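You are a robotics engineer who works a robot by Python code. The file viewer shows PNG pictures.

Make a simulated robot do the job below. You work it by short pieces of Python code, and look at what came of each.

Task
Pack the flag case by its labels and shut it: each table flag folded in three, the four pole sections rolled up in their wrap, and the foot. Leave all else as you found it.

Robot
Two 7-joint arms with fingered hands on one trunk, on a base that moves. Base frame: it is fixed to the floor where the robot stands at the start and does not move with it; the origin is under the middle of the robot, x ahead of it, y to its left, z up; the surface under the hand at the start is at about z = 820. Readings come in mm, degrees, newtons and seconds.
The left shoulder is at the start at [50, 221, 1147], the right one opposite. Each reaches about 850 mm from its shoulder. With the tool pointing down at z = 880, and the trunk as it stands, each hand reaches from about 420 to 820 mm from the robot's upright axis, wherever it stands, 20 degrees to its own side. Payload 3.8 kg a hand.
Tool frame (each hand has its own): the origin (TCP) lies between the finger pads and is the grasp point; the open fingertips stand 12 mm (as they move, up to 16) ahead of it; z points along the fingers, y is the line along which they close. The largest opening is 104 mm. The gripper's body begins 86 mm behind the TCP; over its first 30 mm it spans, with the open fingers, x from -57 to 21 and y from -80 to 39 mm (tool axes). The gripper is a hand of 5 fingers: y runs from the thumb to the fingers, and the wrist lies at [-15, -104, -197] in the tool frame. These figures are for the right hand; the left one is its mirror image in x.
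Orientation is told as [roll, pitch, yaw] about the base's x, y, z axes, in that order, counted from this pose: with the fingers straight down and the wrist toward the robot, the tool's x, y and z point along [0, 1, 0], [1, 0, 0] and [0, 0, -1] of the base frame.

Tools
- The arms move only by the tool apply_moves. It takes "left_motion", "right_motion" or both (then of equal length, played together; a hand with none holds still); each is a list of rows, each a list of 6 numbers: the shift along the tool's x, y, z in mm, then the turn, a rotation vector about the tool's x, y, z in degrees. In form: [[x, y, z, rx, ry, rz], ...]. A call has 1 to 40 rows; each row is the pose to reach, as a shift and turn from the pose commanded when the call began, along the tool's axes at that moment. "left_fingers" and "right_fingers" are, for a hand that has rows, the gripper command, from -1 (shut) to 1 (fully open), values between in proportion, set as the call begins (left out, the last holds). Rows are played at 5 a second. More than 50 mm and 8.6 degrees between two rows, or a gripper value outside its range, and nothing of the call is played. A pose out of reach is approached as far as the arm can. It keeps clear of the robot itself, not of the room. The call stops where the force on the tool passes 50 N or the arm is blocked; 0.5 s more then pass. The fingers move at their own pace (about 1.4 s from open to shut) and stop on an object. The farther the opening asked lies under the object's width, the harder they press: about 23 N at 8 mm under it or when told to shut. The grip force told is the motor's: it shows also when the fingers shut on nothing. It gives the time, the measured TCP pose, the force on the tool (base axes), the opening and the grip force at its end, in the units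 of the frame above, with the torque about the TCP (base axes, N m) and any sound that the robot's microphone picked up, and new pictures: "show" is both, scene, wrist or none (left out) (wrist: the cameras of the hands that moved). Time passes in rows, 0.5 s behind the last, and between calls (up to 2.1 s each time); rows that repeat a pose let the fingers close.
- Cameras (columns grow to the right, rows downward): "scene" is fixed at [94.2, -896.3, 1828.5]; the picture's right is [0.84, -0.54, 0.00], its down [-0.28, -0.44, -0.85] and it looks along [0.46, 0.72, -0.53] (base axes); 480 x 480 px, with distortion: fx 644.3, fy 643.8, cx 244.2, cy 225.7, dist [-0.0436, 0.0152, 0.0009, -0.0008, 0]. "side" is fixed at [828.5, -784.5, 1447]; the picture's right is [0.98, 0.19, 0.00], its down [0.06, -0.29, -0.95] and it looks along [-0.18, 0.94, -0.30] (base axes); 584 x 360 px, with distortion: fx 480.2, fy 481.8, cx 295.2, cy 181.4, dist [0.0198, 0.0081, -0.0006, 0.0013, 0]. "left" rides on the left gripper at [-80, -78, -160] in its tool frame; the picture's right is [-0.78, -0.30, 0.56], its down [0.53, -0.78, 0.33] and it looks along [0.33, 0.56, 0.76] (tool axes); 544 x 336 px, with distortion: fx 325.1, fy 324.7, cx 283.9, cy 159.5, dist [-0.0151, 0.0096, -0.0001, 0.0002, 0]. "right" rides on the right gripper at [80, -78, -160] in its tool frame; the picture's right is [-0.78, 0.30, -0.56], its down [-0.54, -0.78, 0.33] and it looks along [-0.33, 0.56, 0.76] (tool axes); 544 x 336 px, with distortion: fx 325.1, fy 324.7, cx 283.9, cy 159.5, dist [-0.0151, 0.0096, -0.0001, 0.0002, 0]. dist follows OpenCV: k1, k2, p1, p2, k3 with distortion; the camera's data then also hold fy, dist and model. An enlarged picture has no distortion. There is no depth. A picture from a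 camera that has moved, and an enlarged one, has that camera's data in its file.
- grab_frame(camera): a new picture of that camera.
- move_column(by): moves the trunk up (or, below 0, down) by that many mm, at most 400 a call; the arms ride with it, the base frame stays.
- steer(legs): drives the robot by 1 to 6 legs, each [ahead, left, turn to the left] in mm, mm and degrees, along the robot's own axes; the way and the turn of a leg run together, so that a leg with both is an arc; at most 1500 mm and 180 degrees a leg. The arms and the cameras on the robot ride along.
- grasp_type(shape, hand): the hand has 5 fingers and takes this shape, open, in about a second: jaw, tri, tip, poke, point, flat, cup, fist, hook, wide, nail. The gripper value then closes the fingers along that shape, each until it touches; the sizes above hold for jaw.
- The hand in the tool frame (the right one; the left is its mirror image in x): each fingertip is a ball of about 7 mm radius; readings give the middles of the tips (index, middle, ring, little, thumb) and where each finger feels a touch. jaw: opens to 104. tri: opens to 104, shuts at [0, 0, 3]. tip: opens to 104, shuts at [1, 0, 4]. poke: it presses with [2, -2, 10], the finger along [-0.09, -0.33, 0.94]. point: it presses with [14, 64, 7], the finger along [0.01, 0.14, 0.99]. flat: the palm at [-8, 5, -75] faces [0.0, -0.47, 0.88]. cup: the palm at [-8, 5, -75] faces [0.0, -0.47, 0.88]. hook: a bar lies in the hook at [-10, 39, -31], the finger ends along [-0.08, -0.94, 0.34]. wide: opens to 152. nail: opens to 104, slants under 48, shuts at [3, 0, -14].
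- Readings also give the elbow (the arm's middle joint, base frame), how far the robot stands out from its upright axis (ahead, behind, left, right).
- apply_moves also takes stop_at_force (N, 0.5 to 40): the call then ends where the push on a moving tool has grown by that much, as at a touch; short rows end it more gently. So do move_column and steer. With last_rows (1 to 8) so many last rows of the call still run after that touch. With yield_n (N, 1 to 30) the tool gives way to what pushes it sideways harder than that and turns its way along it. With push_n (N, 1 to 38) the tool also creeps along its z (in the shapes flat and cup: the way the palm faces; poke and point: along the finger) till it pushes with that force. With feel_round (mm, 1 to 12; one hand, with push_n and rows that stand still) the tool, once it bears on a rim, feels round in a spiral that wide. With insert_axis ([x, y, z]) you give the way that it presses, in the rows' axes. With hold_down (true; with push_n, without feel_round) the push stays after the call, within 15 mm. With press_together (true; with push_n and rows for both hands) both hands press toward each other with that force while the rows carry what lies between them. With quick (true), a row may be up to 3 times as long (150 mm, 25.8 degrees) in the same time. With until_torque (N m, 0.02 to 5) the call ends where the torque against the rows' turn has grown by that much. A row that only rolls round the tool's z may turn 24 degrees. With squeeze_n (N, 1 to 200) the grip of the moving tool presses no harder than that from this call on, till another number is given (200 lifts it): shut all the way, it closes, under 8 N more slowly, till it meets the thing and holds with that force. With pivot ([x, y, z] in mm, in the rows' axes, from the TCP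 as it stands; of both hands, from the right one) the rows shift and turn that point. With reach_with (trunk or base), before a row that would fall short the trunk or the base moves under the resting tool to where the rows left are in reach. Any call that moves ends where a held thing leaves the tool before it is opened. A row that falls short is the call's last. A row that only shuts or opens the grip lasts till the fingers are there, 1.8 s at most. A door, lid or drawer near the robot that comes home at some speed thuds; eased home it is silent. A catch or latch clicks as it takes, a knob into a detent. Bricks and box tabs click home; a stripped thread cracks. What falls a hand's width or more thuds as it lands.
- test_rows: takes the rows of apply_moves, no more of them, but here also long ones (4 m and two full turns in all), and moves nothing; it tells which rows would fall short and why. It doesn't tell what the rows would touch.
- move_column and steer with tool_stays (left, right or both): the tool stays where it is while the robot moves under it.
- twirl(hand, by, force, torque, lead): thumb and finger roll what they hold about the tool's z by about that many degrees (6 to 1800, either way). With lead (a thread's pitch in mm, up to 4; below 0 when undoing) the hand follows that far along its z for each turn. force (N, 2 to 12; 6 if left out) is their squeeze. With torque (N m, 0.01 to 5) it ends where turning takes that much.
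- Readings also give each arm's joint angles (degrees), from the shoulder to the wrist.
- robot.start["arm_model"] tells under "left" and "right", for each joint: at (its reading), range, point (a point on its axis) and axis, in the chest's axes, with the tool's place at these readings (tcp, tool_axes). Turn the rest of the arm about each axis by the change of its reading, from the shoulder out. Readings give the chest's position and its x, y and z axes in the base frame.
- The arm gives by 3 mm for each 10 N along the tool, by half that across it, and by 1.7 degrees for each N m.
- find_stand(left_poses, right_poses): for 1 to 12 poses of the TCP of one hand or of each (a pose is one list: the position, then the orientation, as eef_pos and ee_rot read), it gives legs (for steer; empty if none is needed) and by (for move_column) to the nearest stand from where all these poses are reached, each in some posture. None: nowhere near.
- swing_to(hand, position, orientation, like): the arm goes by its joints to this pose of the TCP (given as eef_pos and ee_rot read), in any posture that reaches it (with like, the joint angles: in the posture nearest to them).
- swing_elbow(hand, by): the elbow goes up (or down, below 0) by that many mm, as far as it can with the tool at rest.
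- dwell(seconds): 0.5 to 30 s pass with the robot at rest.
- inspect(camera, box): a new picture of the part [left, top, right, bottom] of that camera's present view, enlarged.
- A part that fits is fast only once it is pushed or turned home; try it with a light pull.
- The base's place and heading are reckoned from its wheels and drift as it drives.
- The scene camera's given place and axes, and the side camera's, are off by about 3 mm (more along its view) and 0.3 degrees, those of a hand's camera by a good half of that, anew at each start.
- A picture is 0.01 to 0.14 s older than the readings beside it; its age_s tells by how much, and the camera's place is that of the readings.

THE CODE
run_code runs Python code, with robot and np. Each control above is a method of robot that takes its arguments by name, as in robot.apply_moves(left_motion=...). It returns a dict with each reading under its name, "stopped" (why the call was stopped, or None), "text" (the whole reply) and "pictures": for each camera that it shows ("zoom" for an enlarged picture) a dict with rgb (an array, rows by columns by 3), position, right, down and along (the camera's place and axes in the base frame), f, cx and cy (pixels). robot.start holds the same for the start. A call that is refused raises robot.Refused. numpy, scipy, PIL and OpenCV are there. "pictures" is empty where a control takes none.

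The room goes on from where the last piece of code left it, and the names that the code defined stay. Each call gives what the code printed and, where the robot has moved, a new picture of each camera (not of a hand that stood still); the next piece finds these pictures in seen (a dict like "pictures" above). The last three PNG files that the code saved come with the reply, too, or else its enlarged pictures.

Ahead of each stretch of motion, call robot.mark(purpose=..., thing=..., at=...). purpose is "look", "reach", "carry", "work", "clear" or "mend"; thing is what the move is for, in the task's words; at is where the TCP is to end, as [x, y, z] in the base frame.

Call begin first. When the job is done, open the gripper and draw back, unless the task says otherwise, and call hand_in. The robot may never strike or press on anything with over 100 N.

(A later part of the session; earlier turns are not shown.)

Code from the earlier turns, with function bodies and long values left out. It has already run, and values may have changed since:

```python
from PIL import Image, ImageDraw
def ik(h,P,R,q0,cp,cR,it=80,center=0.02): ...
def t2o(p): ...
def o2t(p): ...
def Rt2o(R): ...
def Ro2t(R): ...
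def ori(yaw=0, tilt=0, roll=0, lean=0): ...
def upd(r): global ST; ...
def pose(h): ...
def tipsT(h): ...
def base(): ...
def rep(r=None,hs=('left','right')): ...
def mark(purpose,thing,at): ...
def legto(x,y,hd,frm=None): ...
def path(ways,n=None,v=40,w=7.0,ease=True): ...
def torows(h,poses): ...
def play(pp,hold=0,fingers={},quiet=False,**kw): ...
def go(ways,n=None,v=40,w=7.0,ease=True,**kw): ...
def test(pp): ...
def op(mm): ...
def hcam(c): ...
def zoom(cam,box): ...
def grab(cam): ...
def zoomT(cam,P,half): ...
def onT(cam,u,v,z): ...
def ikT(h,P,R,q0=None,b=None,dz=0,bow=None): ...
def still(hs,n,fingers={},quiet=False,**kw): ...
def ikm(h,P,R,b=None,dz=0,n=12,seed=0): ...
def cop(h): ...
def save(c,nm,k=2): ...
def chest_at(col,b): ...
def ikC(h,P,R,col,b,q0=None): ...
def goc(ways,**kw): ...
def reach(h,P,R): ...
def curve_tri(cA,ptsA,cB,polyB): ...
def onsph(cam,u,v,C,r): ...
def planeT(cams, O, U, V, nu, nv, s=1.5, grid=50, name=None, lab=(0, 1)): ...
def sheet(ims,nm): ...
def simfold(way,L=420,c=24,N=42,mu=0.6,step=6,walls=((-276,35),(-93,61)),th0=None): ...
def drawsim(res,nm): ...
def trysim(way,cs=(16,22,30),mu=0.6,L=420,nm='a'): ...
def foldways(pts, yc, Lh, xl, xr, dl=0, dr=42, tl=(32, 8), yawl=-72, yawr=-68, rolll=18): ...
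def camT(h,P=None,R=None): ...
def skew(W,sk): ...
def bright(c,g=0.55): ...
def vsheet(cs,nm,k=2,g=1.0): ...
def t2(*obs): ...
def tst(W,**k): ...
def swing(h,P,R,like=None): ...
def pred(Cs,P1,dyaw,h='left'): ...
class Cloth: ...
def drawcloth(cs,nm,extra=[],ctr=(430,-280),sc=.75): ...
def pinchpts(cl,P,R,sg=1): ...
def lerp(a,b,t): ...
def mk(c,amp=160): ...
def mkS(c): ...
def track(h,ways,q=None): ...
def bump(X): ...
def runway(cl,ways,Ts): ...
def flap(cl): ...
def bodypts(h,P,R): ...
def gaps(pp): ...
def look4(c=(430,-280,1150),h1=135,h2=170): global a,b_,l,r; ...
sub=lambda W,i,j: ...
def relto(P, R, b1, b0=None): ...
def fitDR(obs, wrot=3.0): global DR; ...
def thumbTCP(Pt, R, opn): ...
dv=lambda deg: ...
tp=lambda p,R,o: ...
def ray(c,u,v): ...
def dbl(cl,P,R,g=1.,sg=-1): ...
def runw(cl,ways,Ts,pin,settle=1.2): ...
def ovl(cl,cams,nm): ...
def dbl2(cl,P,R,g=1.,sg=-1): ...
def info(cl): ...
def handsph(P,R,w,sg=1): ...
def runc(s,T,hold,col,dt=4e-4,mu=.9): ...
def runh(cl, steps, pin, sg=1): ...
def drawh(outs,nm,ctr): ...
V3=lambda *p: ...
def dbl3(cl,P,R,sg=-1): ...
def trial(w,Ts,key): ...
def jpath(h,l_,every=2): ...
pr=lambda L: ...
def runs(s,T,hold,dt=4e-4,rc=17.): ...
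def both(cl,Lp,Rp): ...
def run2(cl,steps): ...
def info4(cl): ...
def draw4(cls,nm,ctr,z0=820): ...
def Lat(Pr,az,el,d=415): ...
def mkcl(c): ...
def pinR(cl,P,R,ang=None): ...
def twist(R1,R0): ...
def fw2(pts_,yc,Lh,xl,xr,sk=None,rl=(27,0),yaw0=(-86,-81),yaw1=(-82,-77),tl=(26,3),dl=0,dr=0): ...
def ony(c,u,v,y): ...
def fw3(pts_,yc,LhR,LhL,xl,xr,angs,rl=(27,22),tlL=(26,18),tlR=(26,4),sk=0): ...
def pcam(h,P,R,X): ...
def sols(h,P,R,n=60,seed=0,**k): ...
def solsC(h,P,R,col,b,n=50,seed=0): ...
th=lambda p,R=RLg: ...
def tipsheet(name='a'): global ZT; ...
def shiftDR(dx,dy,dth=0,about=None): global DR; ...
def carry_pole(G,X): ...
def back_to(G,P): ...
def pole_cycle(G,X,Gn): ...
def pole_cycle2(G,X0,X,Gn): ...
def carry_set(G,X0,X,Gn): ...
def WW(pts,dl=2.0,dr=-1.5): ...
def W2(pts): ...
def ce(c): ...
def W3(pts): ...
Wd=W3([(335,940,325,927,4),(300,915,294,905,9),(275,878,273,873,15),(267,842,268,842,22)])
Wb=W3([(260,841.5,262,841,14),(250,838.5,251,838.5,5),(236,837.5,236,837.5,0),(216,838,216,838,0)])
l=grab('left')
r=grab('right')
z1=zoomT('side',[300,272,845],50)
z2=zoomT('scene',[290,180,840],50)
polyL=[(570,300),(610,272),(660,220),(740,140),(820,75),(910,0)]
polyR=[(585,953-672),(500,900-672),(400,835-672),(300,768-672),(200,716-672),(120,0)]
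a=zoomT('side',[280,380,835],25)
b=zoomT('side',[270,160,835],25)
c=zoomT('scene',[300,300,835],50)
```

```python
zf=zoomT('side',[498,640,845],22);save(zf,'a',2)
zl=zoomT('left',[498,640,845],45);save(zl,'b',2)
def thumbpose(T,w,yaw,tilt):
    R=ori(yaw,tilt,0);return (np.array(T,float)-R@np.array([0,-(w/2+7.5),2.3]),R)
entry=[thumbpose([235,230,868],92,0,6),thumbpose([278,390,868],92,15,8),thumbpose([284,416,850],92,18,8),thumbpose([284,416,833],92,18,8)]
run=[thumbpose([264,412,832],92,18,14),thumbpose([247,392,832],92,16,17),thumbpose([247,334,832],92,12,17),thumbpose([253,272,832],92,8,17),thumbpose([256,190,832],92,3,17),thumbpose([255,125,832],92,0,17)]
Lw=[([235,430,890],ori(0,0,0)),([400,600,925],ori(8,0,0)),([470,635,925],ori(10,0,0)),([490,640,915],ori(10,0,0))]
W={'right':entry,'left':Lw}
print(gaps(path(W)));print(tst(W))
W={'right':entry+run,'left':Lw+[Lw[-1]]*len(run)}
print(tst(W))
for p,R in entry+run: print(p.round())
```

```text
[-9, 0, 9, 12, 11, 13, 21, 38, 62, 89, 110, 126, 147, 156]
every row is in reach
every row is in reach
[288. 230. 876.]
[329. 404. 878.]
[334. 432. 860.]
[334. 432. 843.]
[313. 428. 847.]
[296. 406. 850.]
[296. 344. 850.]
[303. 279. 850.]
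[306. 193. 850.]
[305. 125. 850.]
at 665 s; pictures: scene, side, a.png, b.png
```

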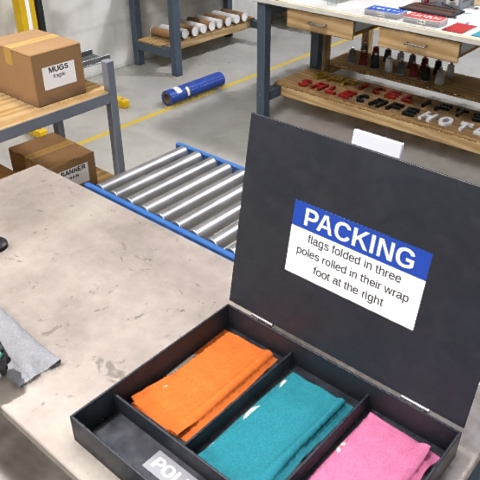

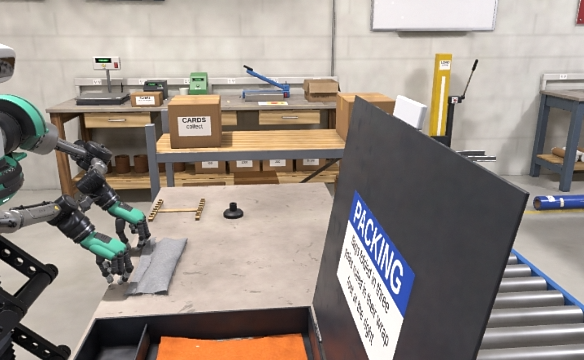

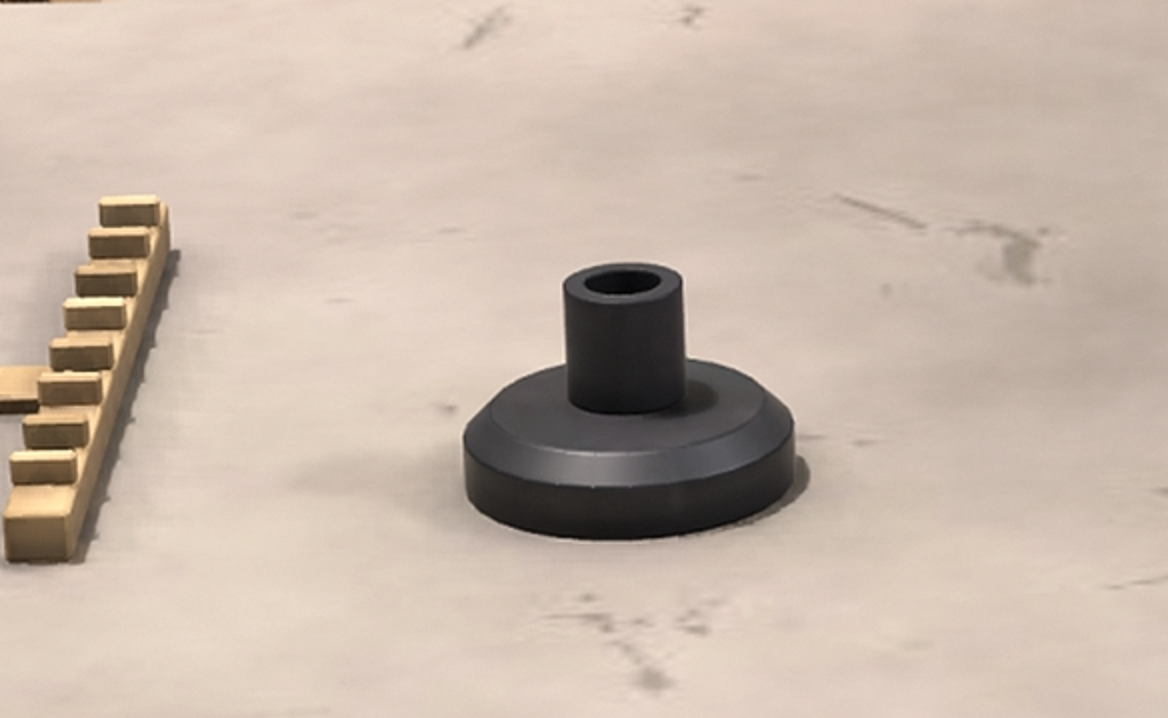

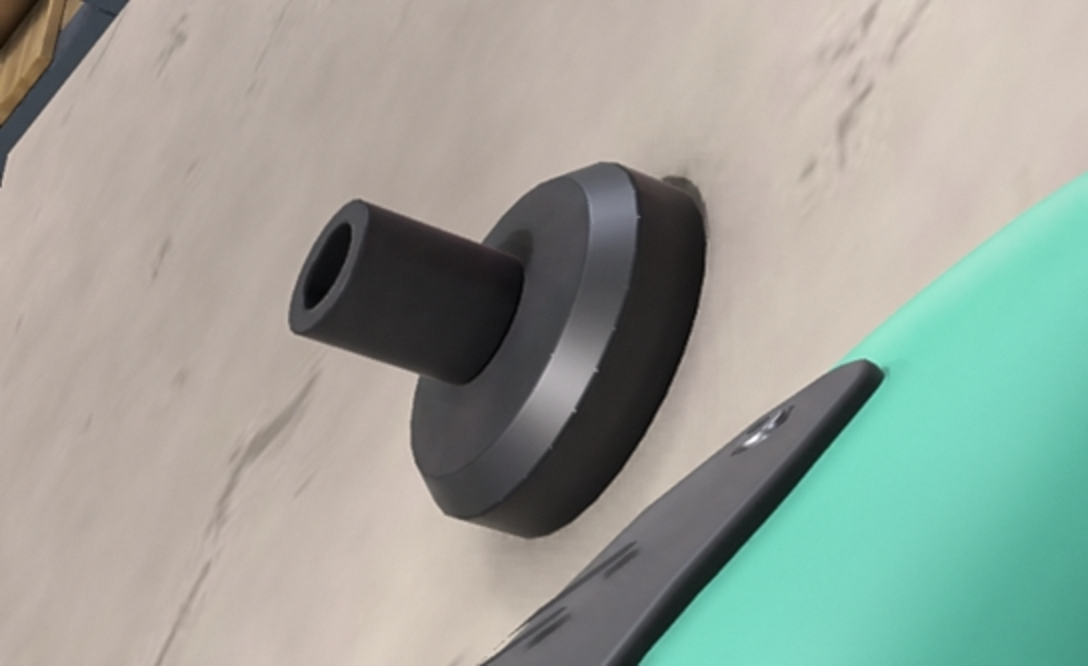

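```python
FT=t2((zf,623,283),(zl,328,267));print(FT,t2((zf,627,390),(zl,480,315)))
FT=FT[0]
mark('reach','wrap',[334,432,858])
entry=[([222,180,866],ori(-2,2,0)),thumbpose([240,240,872],92,2,6),thumbpose([278,390,868],92,15,8),thumbpose([284,416,850],92,18,8)]
Lw=[([222,390,875],ori(-2,0,0)),([280,490,910],ori(2,0,0)),([445,622,925],ori(9,0,0)),([FT[0],FT[1],905],ori(10,0,0))]
W={'right':entry,'left':Lw}
print(gaps(path(W)))
r_=goc(W,v=35,fingers={'right':op(92),'left':op(48)})
print(tipsT('right')[[0,1,4]])
l=grab('left');r=grab('right');vsheet([l,r],'c',g=0.8)
z1=zoomT('side',[290,390,845],32);save(z1,'a',2)
```

```text
(array([503.7, 637.7, 863.8]), [1.4, 1.4]) (array([503.6, 636.3, 839.6]), [1.4, 1.4])
[-7, 5, 22, 38, 49, 59, 70, 85, 106, 131, 134, 141, 145]
  | left joints allow a turn about the tool's z of: [60.0, -80.0]
  | right joints allow a turn about the tool's z of: [70.0, -40.0]
right P [336.  432.3 858. ] rpy [-0.1 -7.4 17.6] F [0.9, 0.6, 0.0] w 92.1 g 0.0 q [87, 5, -102, 87, 35, -64, 82]
left P [504.3 637.2 902.6] rpy [0.  0.3 9.8] F [-0.5, -0.1, 0.4] w 47.3 g 0.0 q [70, 46, -59, 68, 52, -61, 31]
base [-176.9  292.5   -1.1] chest [-174.   291.3 1179.9] bow 6.4 t 668.5
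[[383.8 456.3 860.8]
 [389.2 440.1 860.4]
 [285.8 416.1 848. ]]
at 668 s; pictures: scene, right, left, side, c.png, a.png
```

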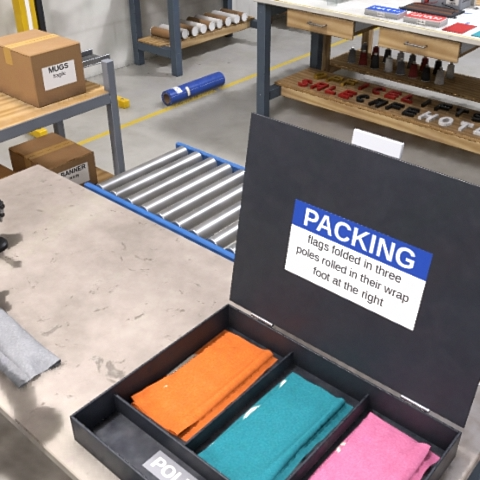

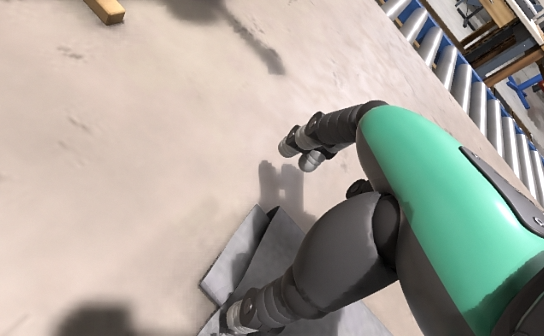

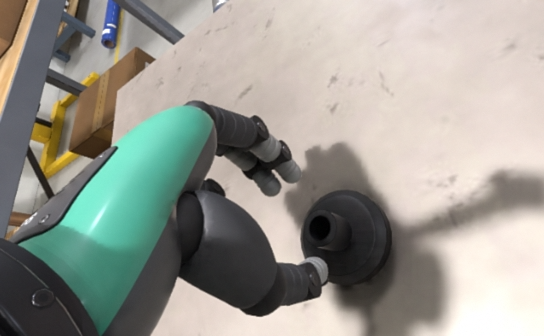

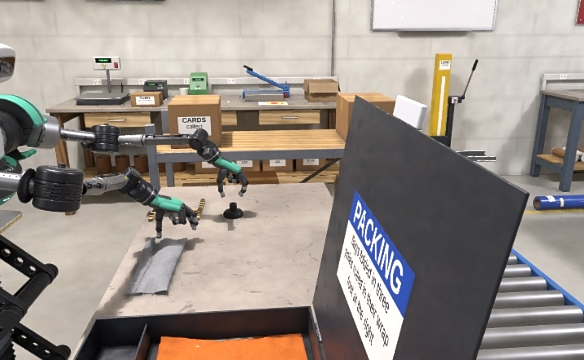

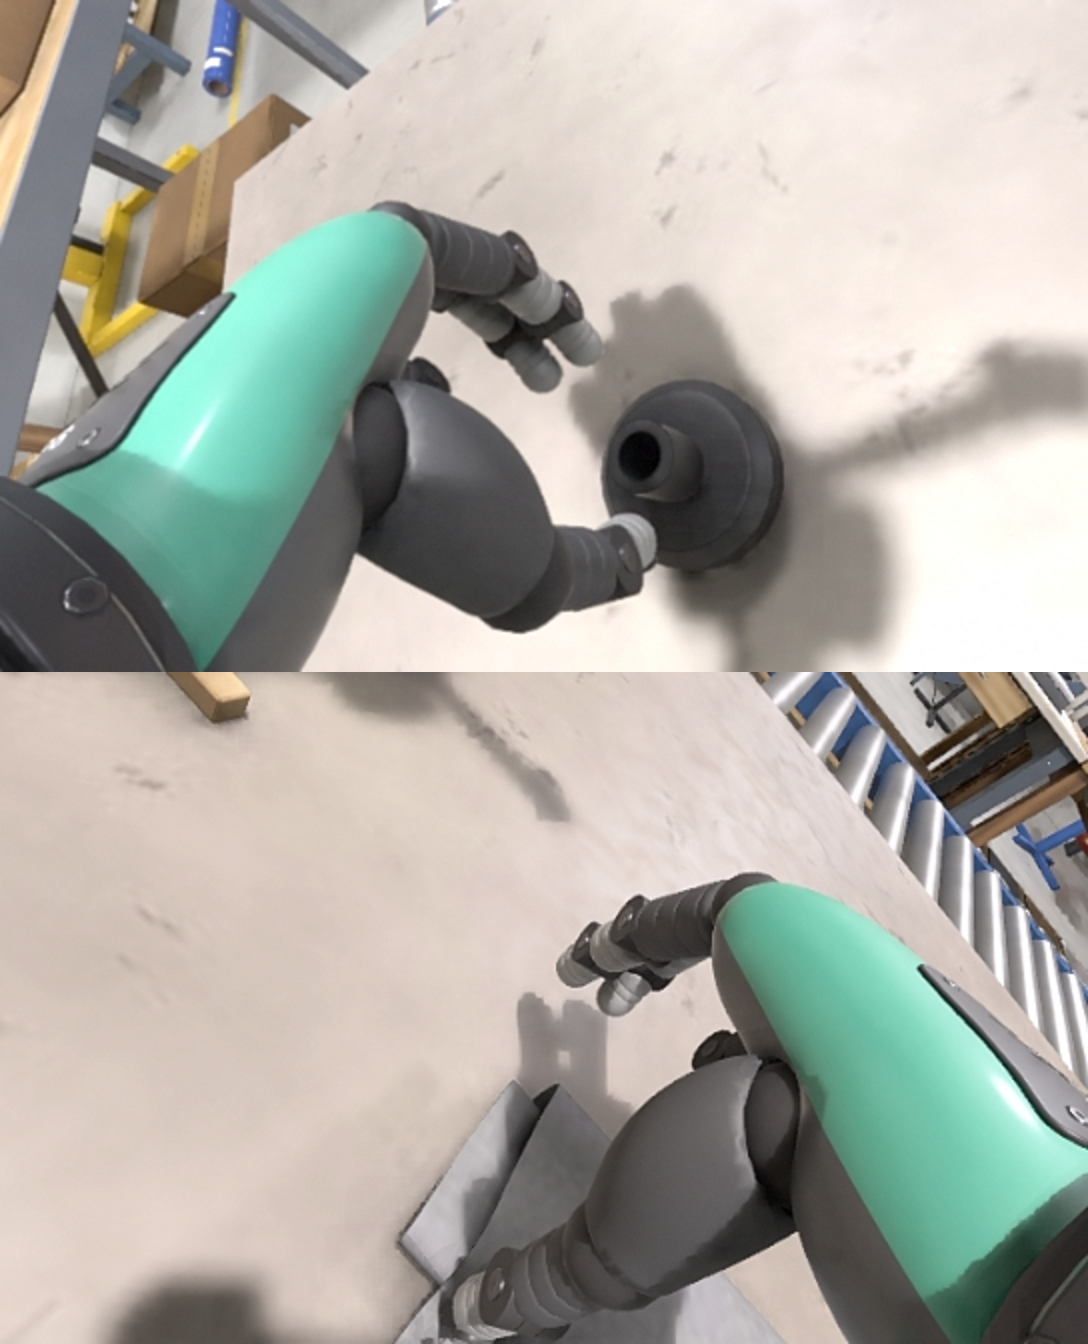

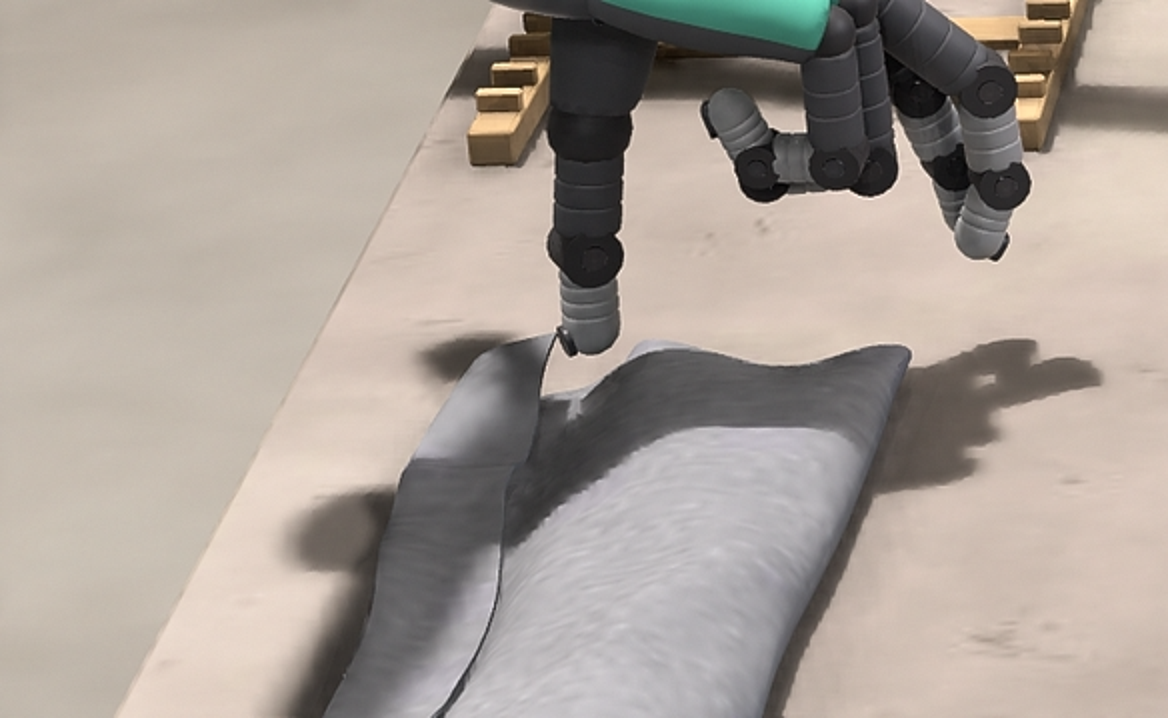

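```python
print([onT(r,u/2,(v-672)/2,z).round() for u,v,z in[(555,1087,836),(470,1255,836),(395,1340,824),(512,1080,821),(400,1243,828)]])
mark('work','wrap',[303,279,850])
run=[thumbpose([283,411,838],92,18,9),thumbpose([270,405,834],92,18,13),thumbpose([252,396,832.5],92,17,16),thumbpose([246,375,832],92,15,17),thumbpose([247,334,832],92,12,17),thumbpose([251,295,832],92,9,17)]
r_=goc({'right':run},v=13)
print(tipsT('right')[[0,1,4]])
r=grab('right');save(r,'c')
z1=zoomT('side',[280,290,845],45);save(z1,'a',2)
z2=zoomT('scene',[290,200,840],50);save(z2,'b',2)
```

```text
[array([361., 430., 836.]), array([297., 422., 836.]), array([272., 422., 824.]), array([361., 440., 821.]), array([289., 438., 828.])]
  | right joints allow a turn about the tool's z of: [100.0, -80.0]
right P [301.8 302.1 848.7] rpy [  0.4 -17.3   9.1] F [0.3, 1.0, 1.2] w 93.5 g 0.1 q [86, 28, -109, 115, 13, -73, 100]
base [-176.9  292.5   -1.1] chest [-173.2  292.2 1178. ] bow 6.5 t 671.9
[[351.4 318.6 860.6]
 [354.5 301.8 860.1]
 [251.7 293.9 830.2]]
at 672 s; pictures: scene, right, side, c.png, a.png, b.png
```

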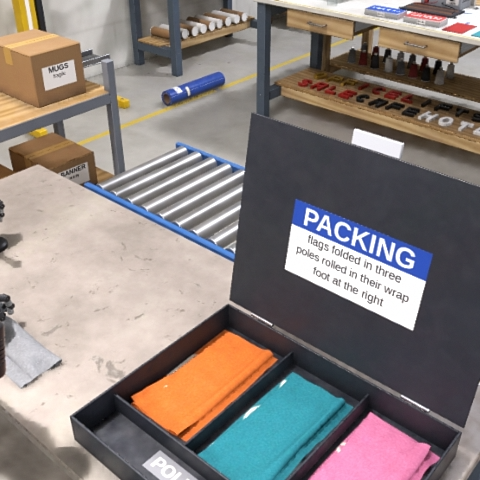

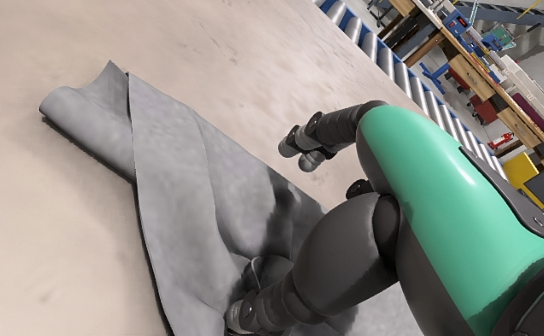

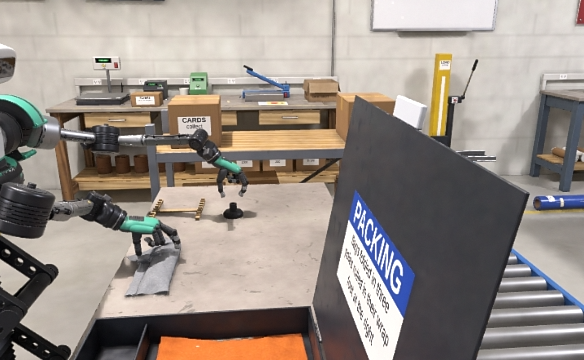

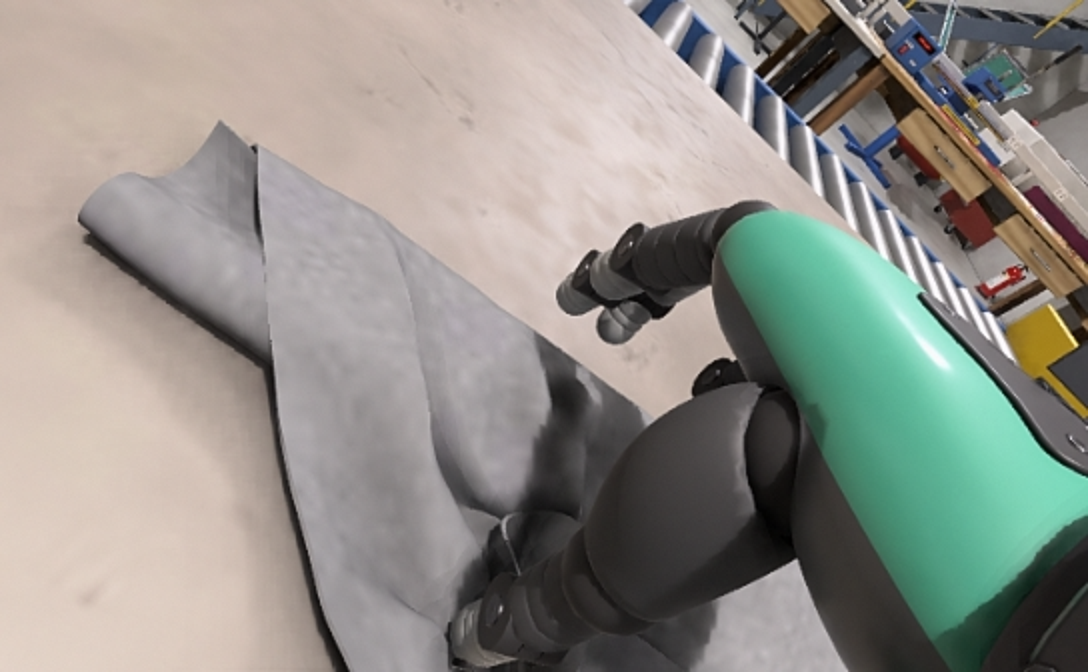

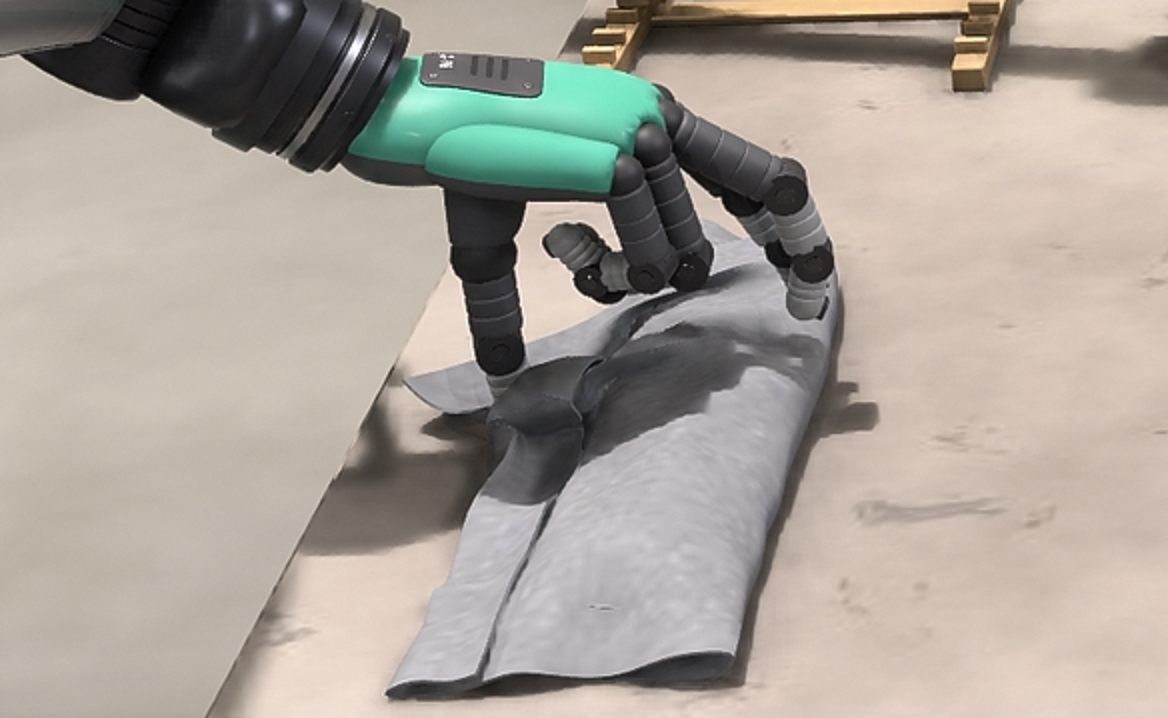

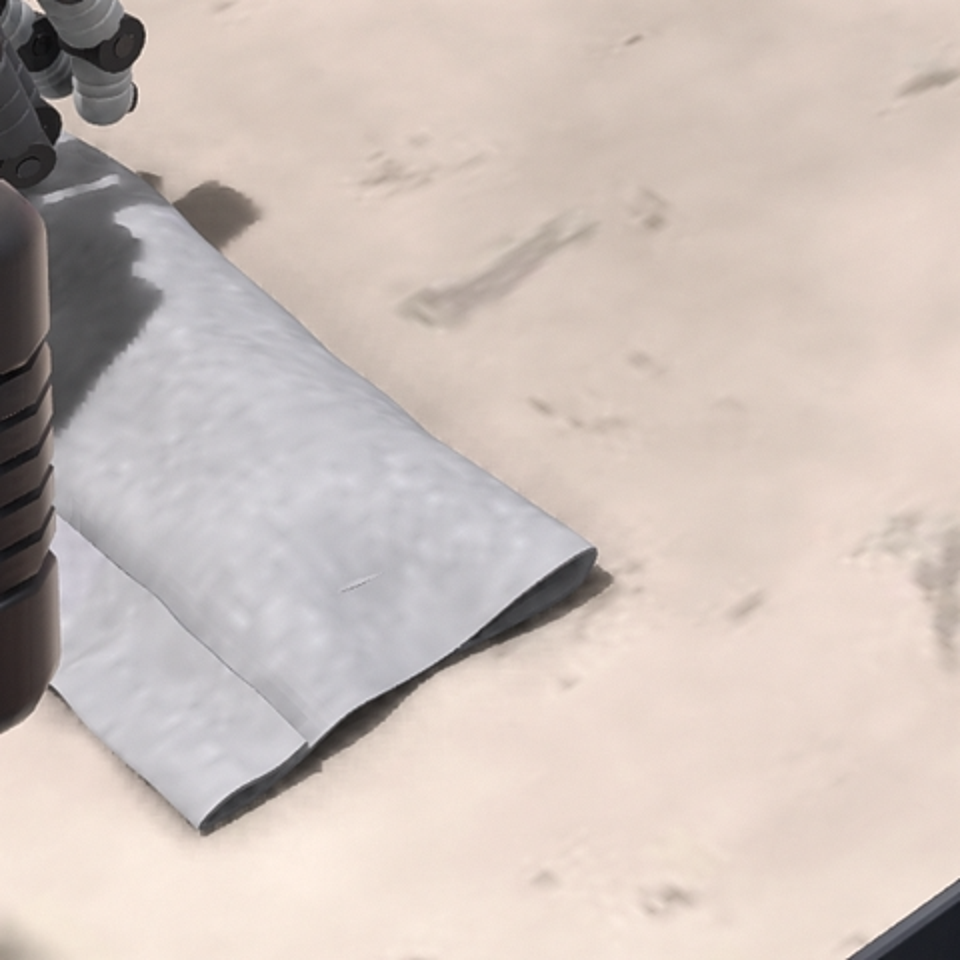

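```python
a=zoomT('side',[265,290,835],26);save(a,'a',2)
b=zoom('right',[130,190,370,336]);Image.fromarray((255*(b['rgb']/255.)**0.65).astype(np.uint8)).resize((1088,672),Image.BICUBIC).save('b.png')
print('side edge',[onT(r,u/2,v/2,z).round() for u,v,z in[(258,150,836),(268,300,838),(275,400,830),(300,540,822),(345,668,822)]])
print('corner',onT(z1,405/2,380/2,824).round(),onT(z1,445/2,412/2,824).round(),'inner',[onT(r,u/2,v/2,829).round() for u,v in[(80,218),(265,355),(220,122)]])
rep(None,['right'])
```

```text
side edge [array([336., 426., 836.]), array([289., 389., 838.]), array([271., 370., 830.]), array([249., 344., 822.]), array([230., 319., 822.])]
corner [206. 325. 824.] [227. 298. 824.] inner [array([281., 435., 829.]), array([281., 380., 829.]), array([343., 443., 829.])]
right P [301.8 302.1 848.7] rpy [  0.4 -17.3   9.1] F [0.3, 1.0, 1.2] w 93.5 g 0.1 q [86, 28, -109, 115, 13, -73, 100]
base [-176.9  292.5   -1.1] chest [-173.2  292.2 1178. ] bow 6.5 t 671.9
at 672 s; pictures: a.png, b.png
```

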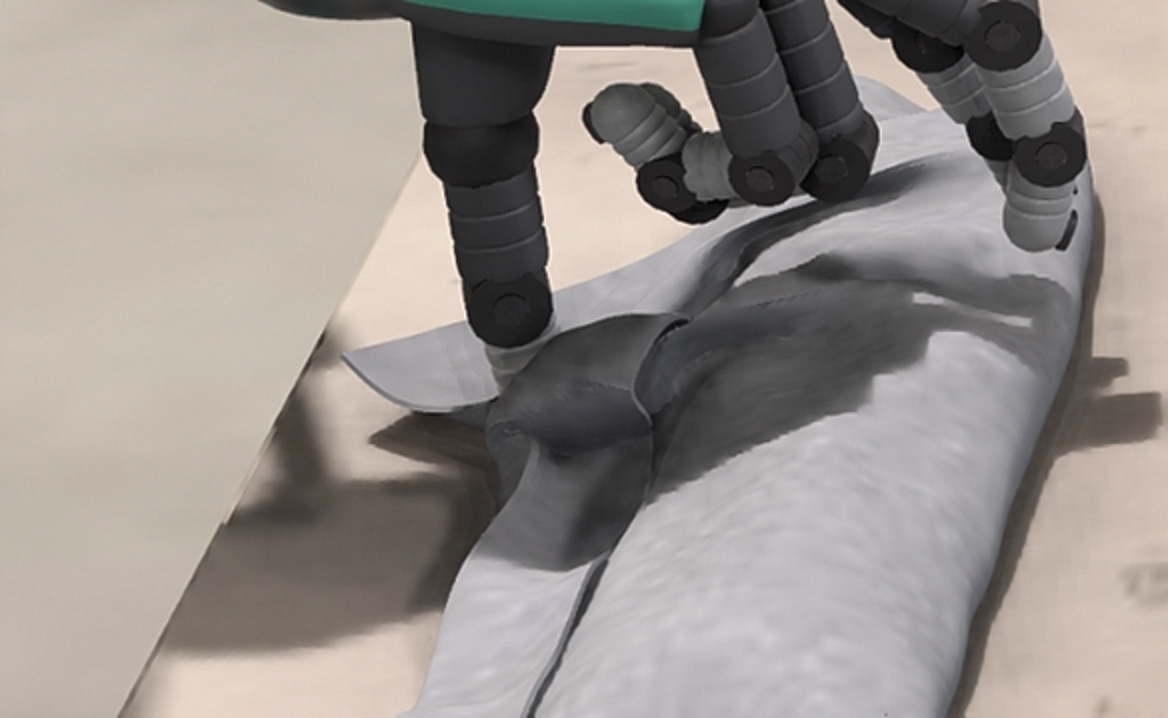

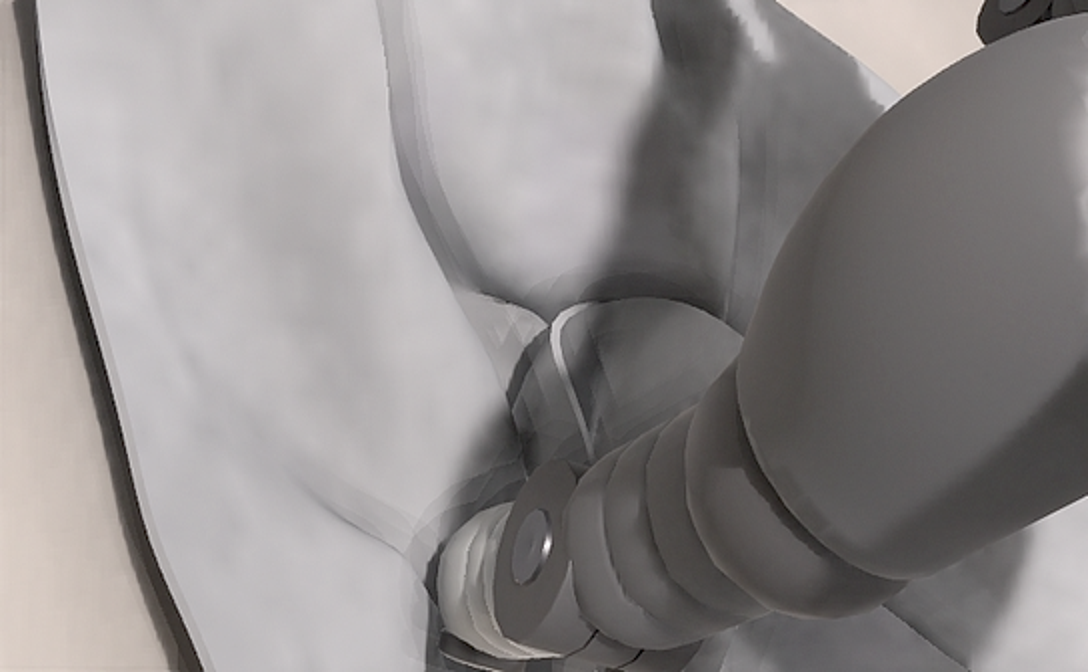

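```python
mark('mend','wrap',[294,392,849])
P0,R0=pose('right');T0=tipsT('right')[4]
run=[(P0+np.array(d),R0) for d in([-5,40,-0.3],[-9,70,-0.3],[-10,86,-0.3])]
r_=goc({'right':run},v=13)
print(tipsT('right')[[0,1,4]])
r=grab('right');save(r,'c')
z1=zoomT('side',[280,310,845],40);save(z1,'a',2)
```

```text
| right joints allow a turn about the tool's z of: [100.0, -90.0]
right P [290.3 389.  848.4] rpy [  0.3 -17.3   9.3] F [0.1, 0.5, 0.8] w 91.5 g 0.0 q [83, 12, -107, 105, 16, -79, 100]
base [-176.9  292.5   -1.1] chest [-173.1  292.  1178.4] bow 6.5 t 674.3
[[339.8 405.7 860.3]
 [342.9 388.9 859.8]
 [239.4 380.8 829.8]]
at 674 s; pictures: scene, right, side, c.png, a.png
```

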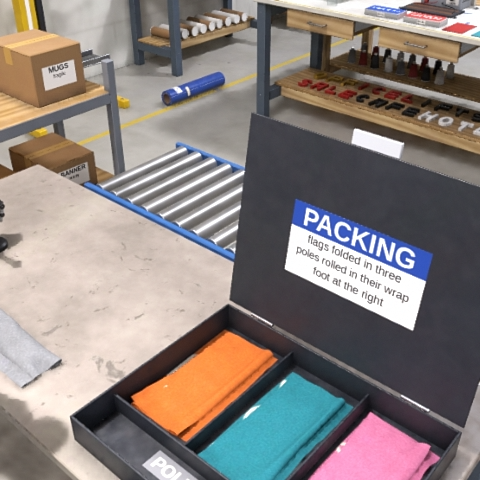

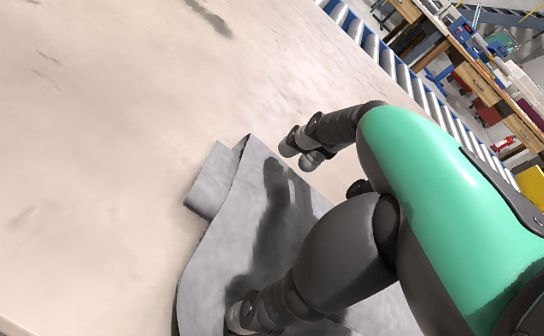

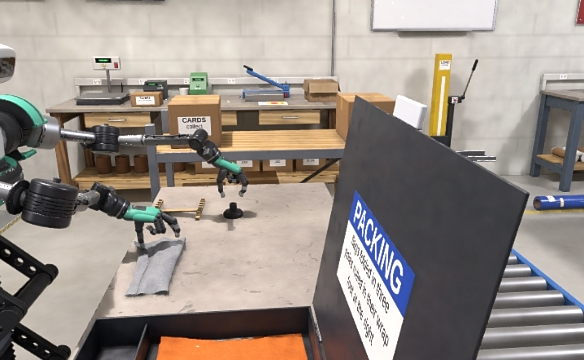

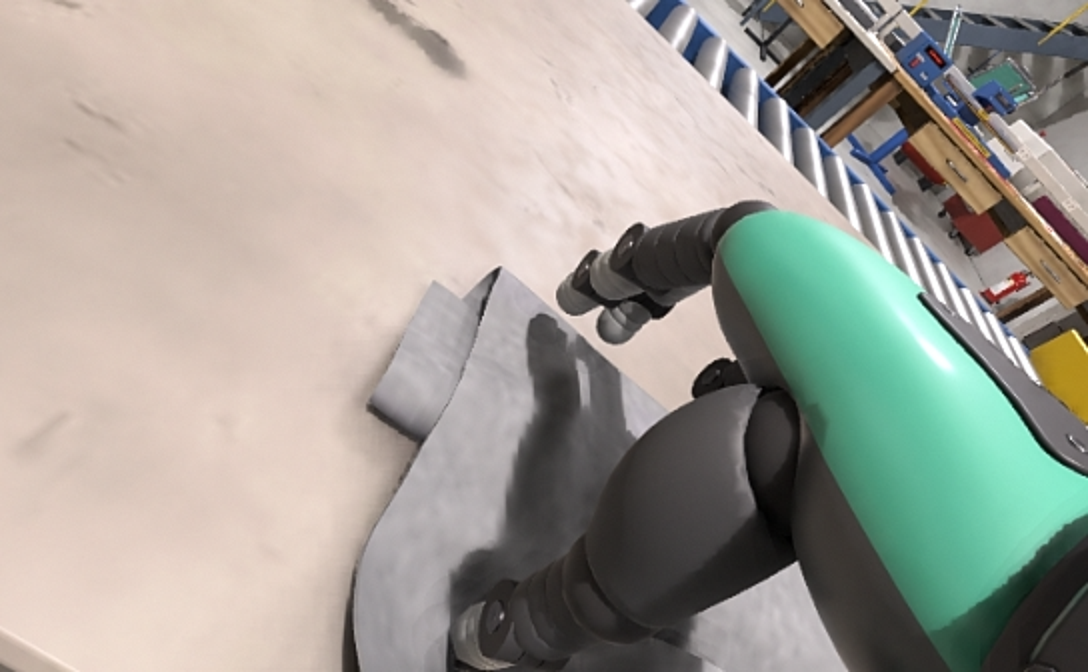

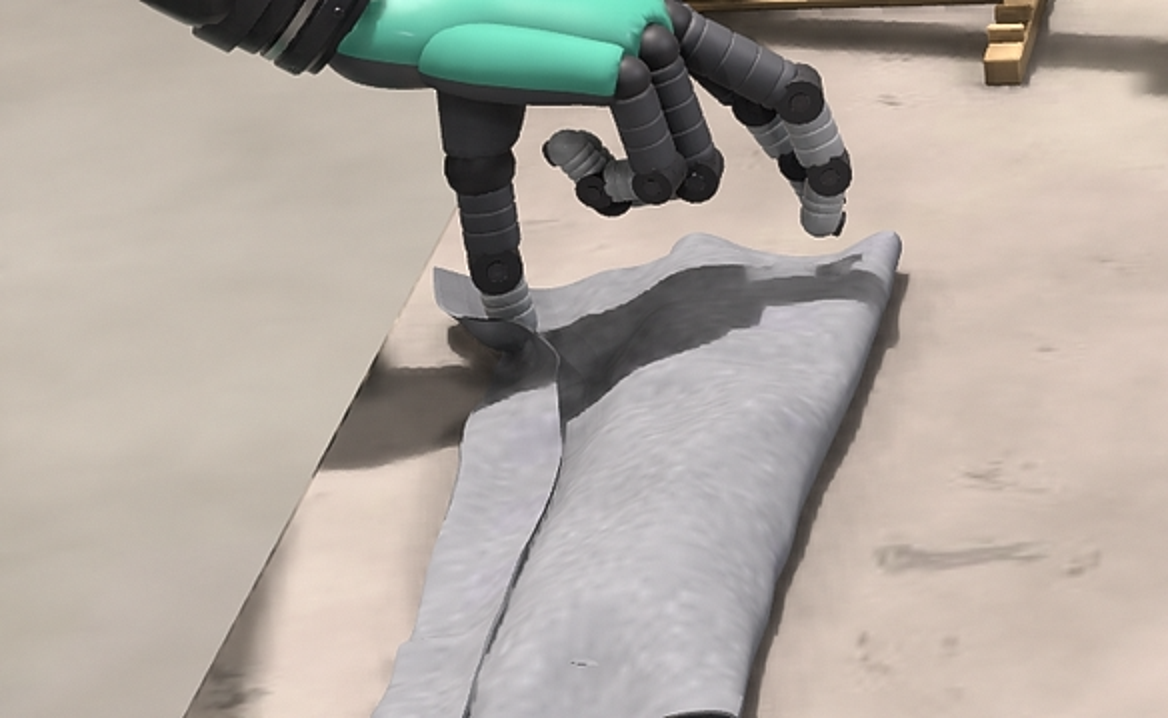

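```python
mark('mend','wrap',[246,338,872])
W={'right':[([291,389,872],ori(9,13,0)),([270,365,880],ori(8,6,0)),([246,338,873],ori(7,0,0))]}
r_=goc(W,n=6,fingers={'right':op(40)})
print(tipsT('right')[[0,1,4]])
r=grab('right');save(r,'c')
z1=zoomT('side',[260,330,845],28);save(z1,'a',2)
```

```text
| right joints allow a turn about the tool's z of: [100.0, -230.0]
right P [246.4 336.5 872.6] rpy [-0.3 -0.2  6.8] F [0.3, 0.1, 0.5] w 36.7 g 0.1 q [86, 22, -99, 115, 38, -83, 92]
base [-176.9  292.5   -1.1] chest [-173.1  291.  1178.2] bow 6.4 t 676.0
[[270.3 348.2 868.1]
 [272.5 330.8 869.4]
 [221.1 333.6 869.5]]
at 676 s; pictures: scene, right, side, c.png, a.png
```

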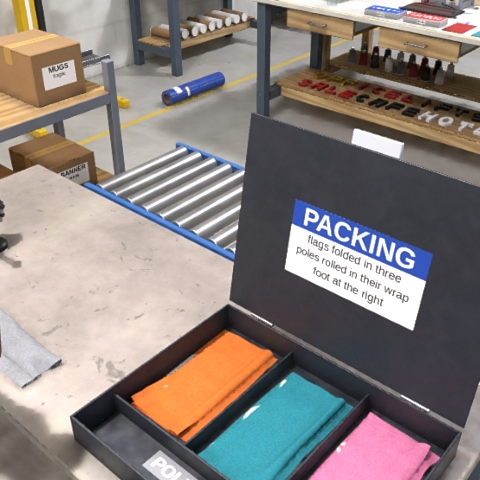

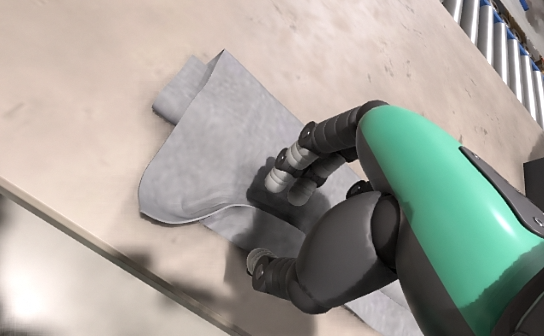

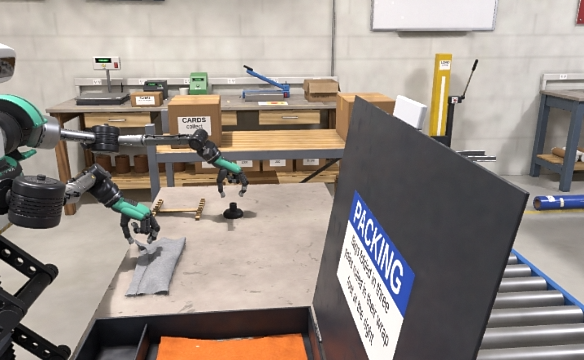

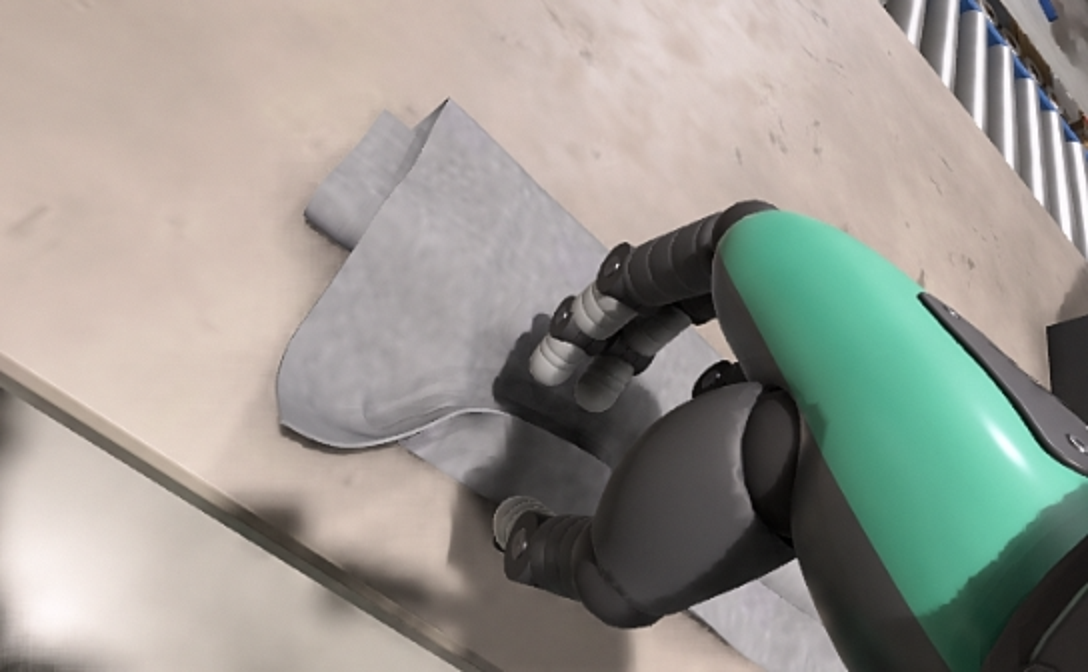

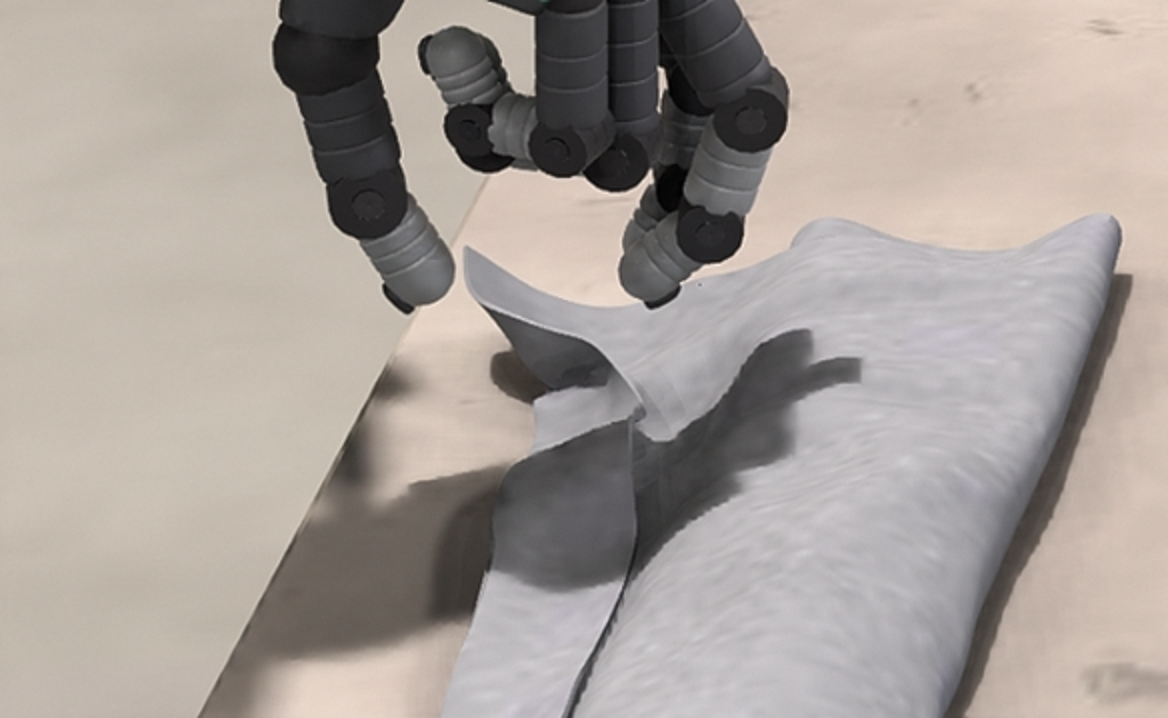

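```python
poly=[(280,425),(310,440),(350,446),(390,440),(430,423),(470,410),(505,413),(560,437),(610,468)]
for p in curve_tri(z1,[(465,247),(468,285),(490,308),(540,327),(590,343),(620,372),(643,405),(632,425),(636,520)],r,poly): print(p)
print('fold',[onT(r,u/2,v/2,822).round() for u,v in[(402,447),(490,497),(700,618)]],[onT(z1,u/2,v/2,822).round() for u,v in[(535,402),(495,540),(445,710)]])
```

```text
(array([221., 376., 856.]), 0.0)
(array([215., 398., 836.]), 0.0)
(array([226., 374., 841.]), 0.0)
(array([239., 364., 840.]), 0.0)
(array([252., 354., 840.]), 0.0)
(array([261., 343., 837.]), 0.3)
(array([265., 341., 830.]), 0.8)
(array([261., 349., 821.]), 0.0)
(array([259., 353., 795.]), 0.0)
fold [array([235., 363., 822.]), array([239., 326., 822.]), array([249., 221., 822.])] [array([237., 362., 822.]), array([243., 291., 822.]), array([250., 213., 822.])]
at 676 s; pictures: none, as the robot has not moved
```

```python
mark('mend','wrap',[240,368,837])
Rp=ori(32,0,0)
W={'right':[([241,360,862],ori(22,0,0)),([240,368,850],Rp),([240,368,837],Rp)]}
r_=goc(W,n=6,fingers={'right':op(30)})
print(tipsT('right')[[0,1,4]])
a=zoomT('right',[240,368,835],70);save(a,'b')
if r_ and not r_['stopped']:
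    still(['right'],4,fingers={'right':-1},squeeze_n=12)
print(tipsT('right')[[0,1,4]])
a=zoomT('right',[240,368,835],70);save(a,'c')
z1=zoomT('side',[260,330,845],28);save(z1,'a',2)
```

```text
| right joints allow a turn about the tool's z of: [130.0, -40.0]
right P [240.3 368.6 837.4] rpy [ 0.1 -0.1 31.9] F [0.6, -0.6, -0.1] w 30.7 g 0.0 q [85, 22, -103, 111, 38, -62, 71]
base [-176.9  292.5   -1.1] chest [-173.1  291.  1178.3] bow 6.4 t 677.6
[[255.2 387.9 833.8]
 [263.8 372.3 833.5]
 [221.3 356.2 834.1]]
  | left_mean force: [-0.03, -0.08, 0.06]
  | right_mean force: [0.22, 0.0, -0.04]
  | right joints allow a turn about the tool's z of: [130.0, -40.0]
right P [240.1 368.5 837.5] rpy [ 0.1 -0.1 31.9] F [0.1, -0.4, -0.8] w 0.0 g 11.7 q [85, 22, -103, 111, 38, -62, 71]
base [-176.9  292.5   -1.1] chest [-173.2  290.9 1178.3] bow 6.4 t 679.9
[[235.7 378.  833.1]
 [244.7 364.9 832.8]
 [232.4 364.3 833.6]]
at 680 s; pictures: scene, right, side, b.png, c.png, a.png
```

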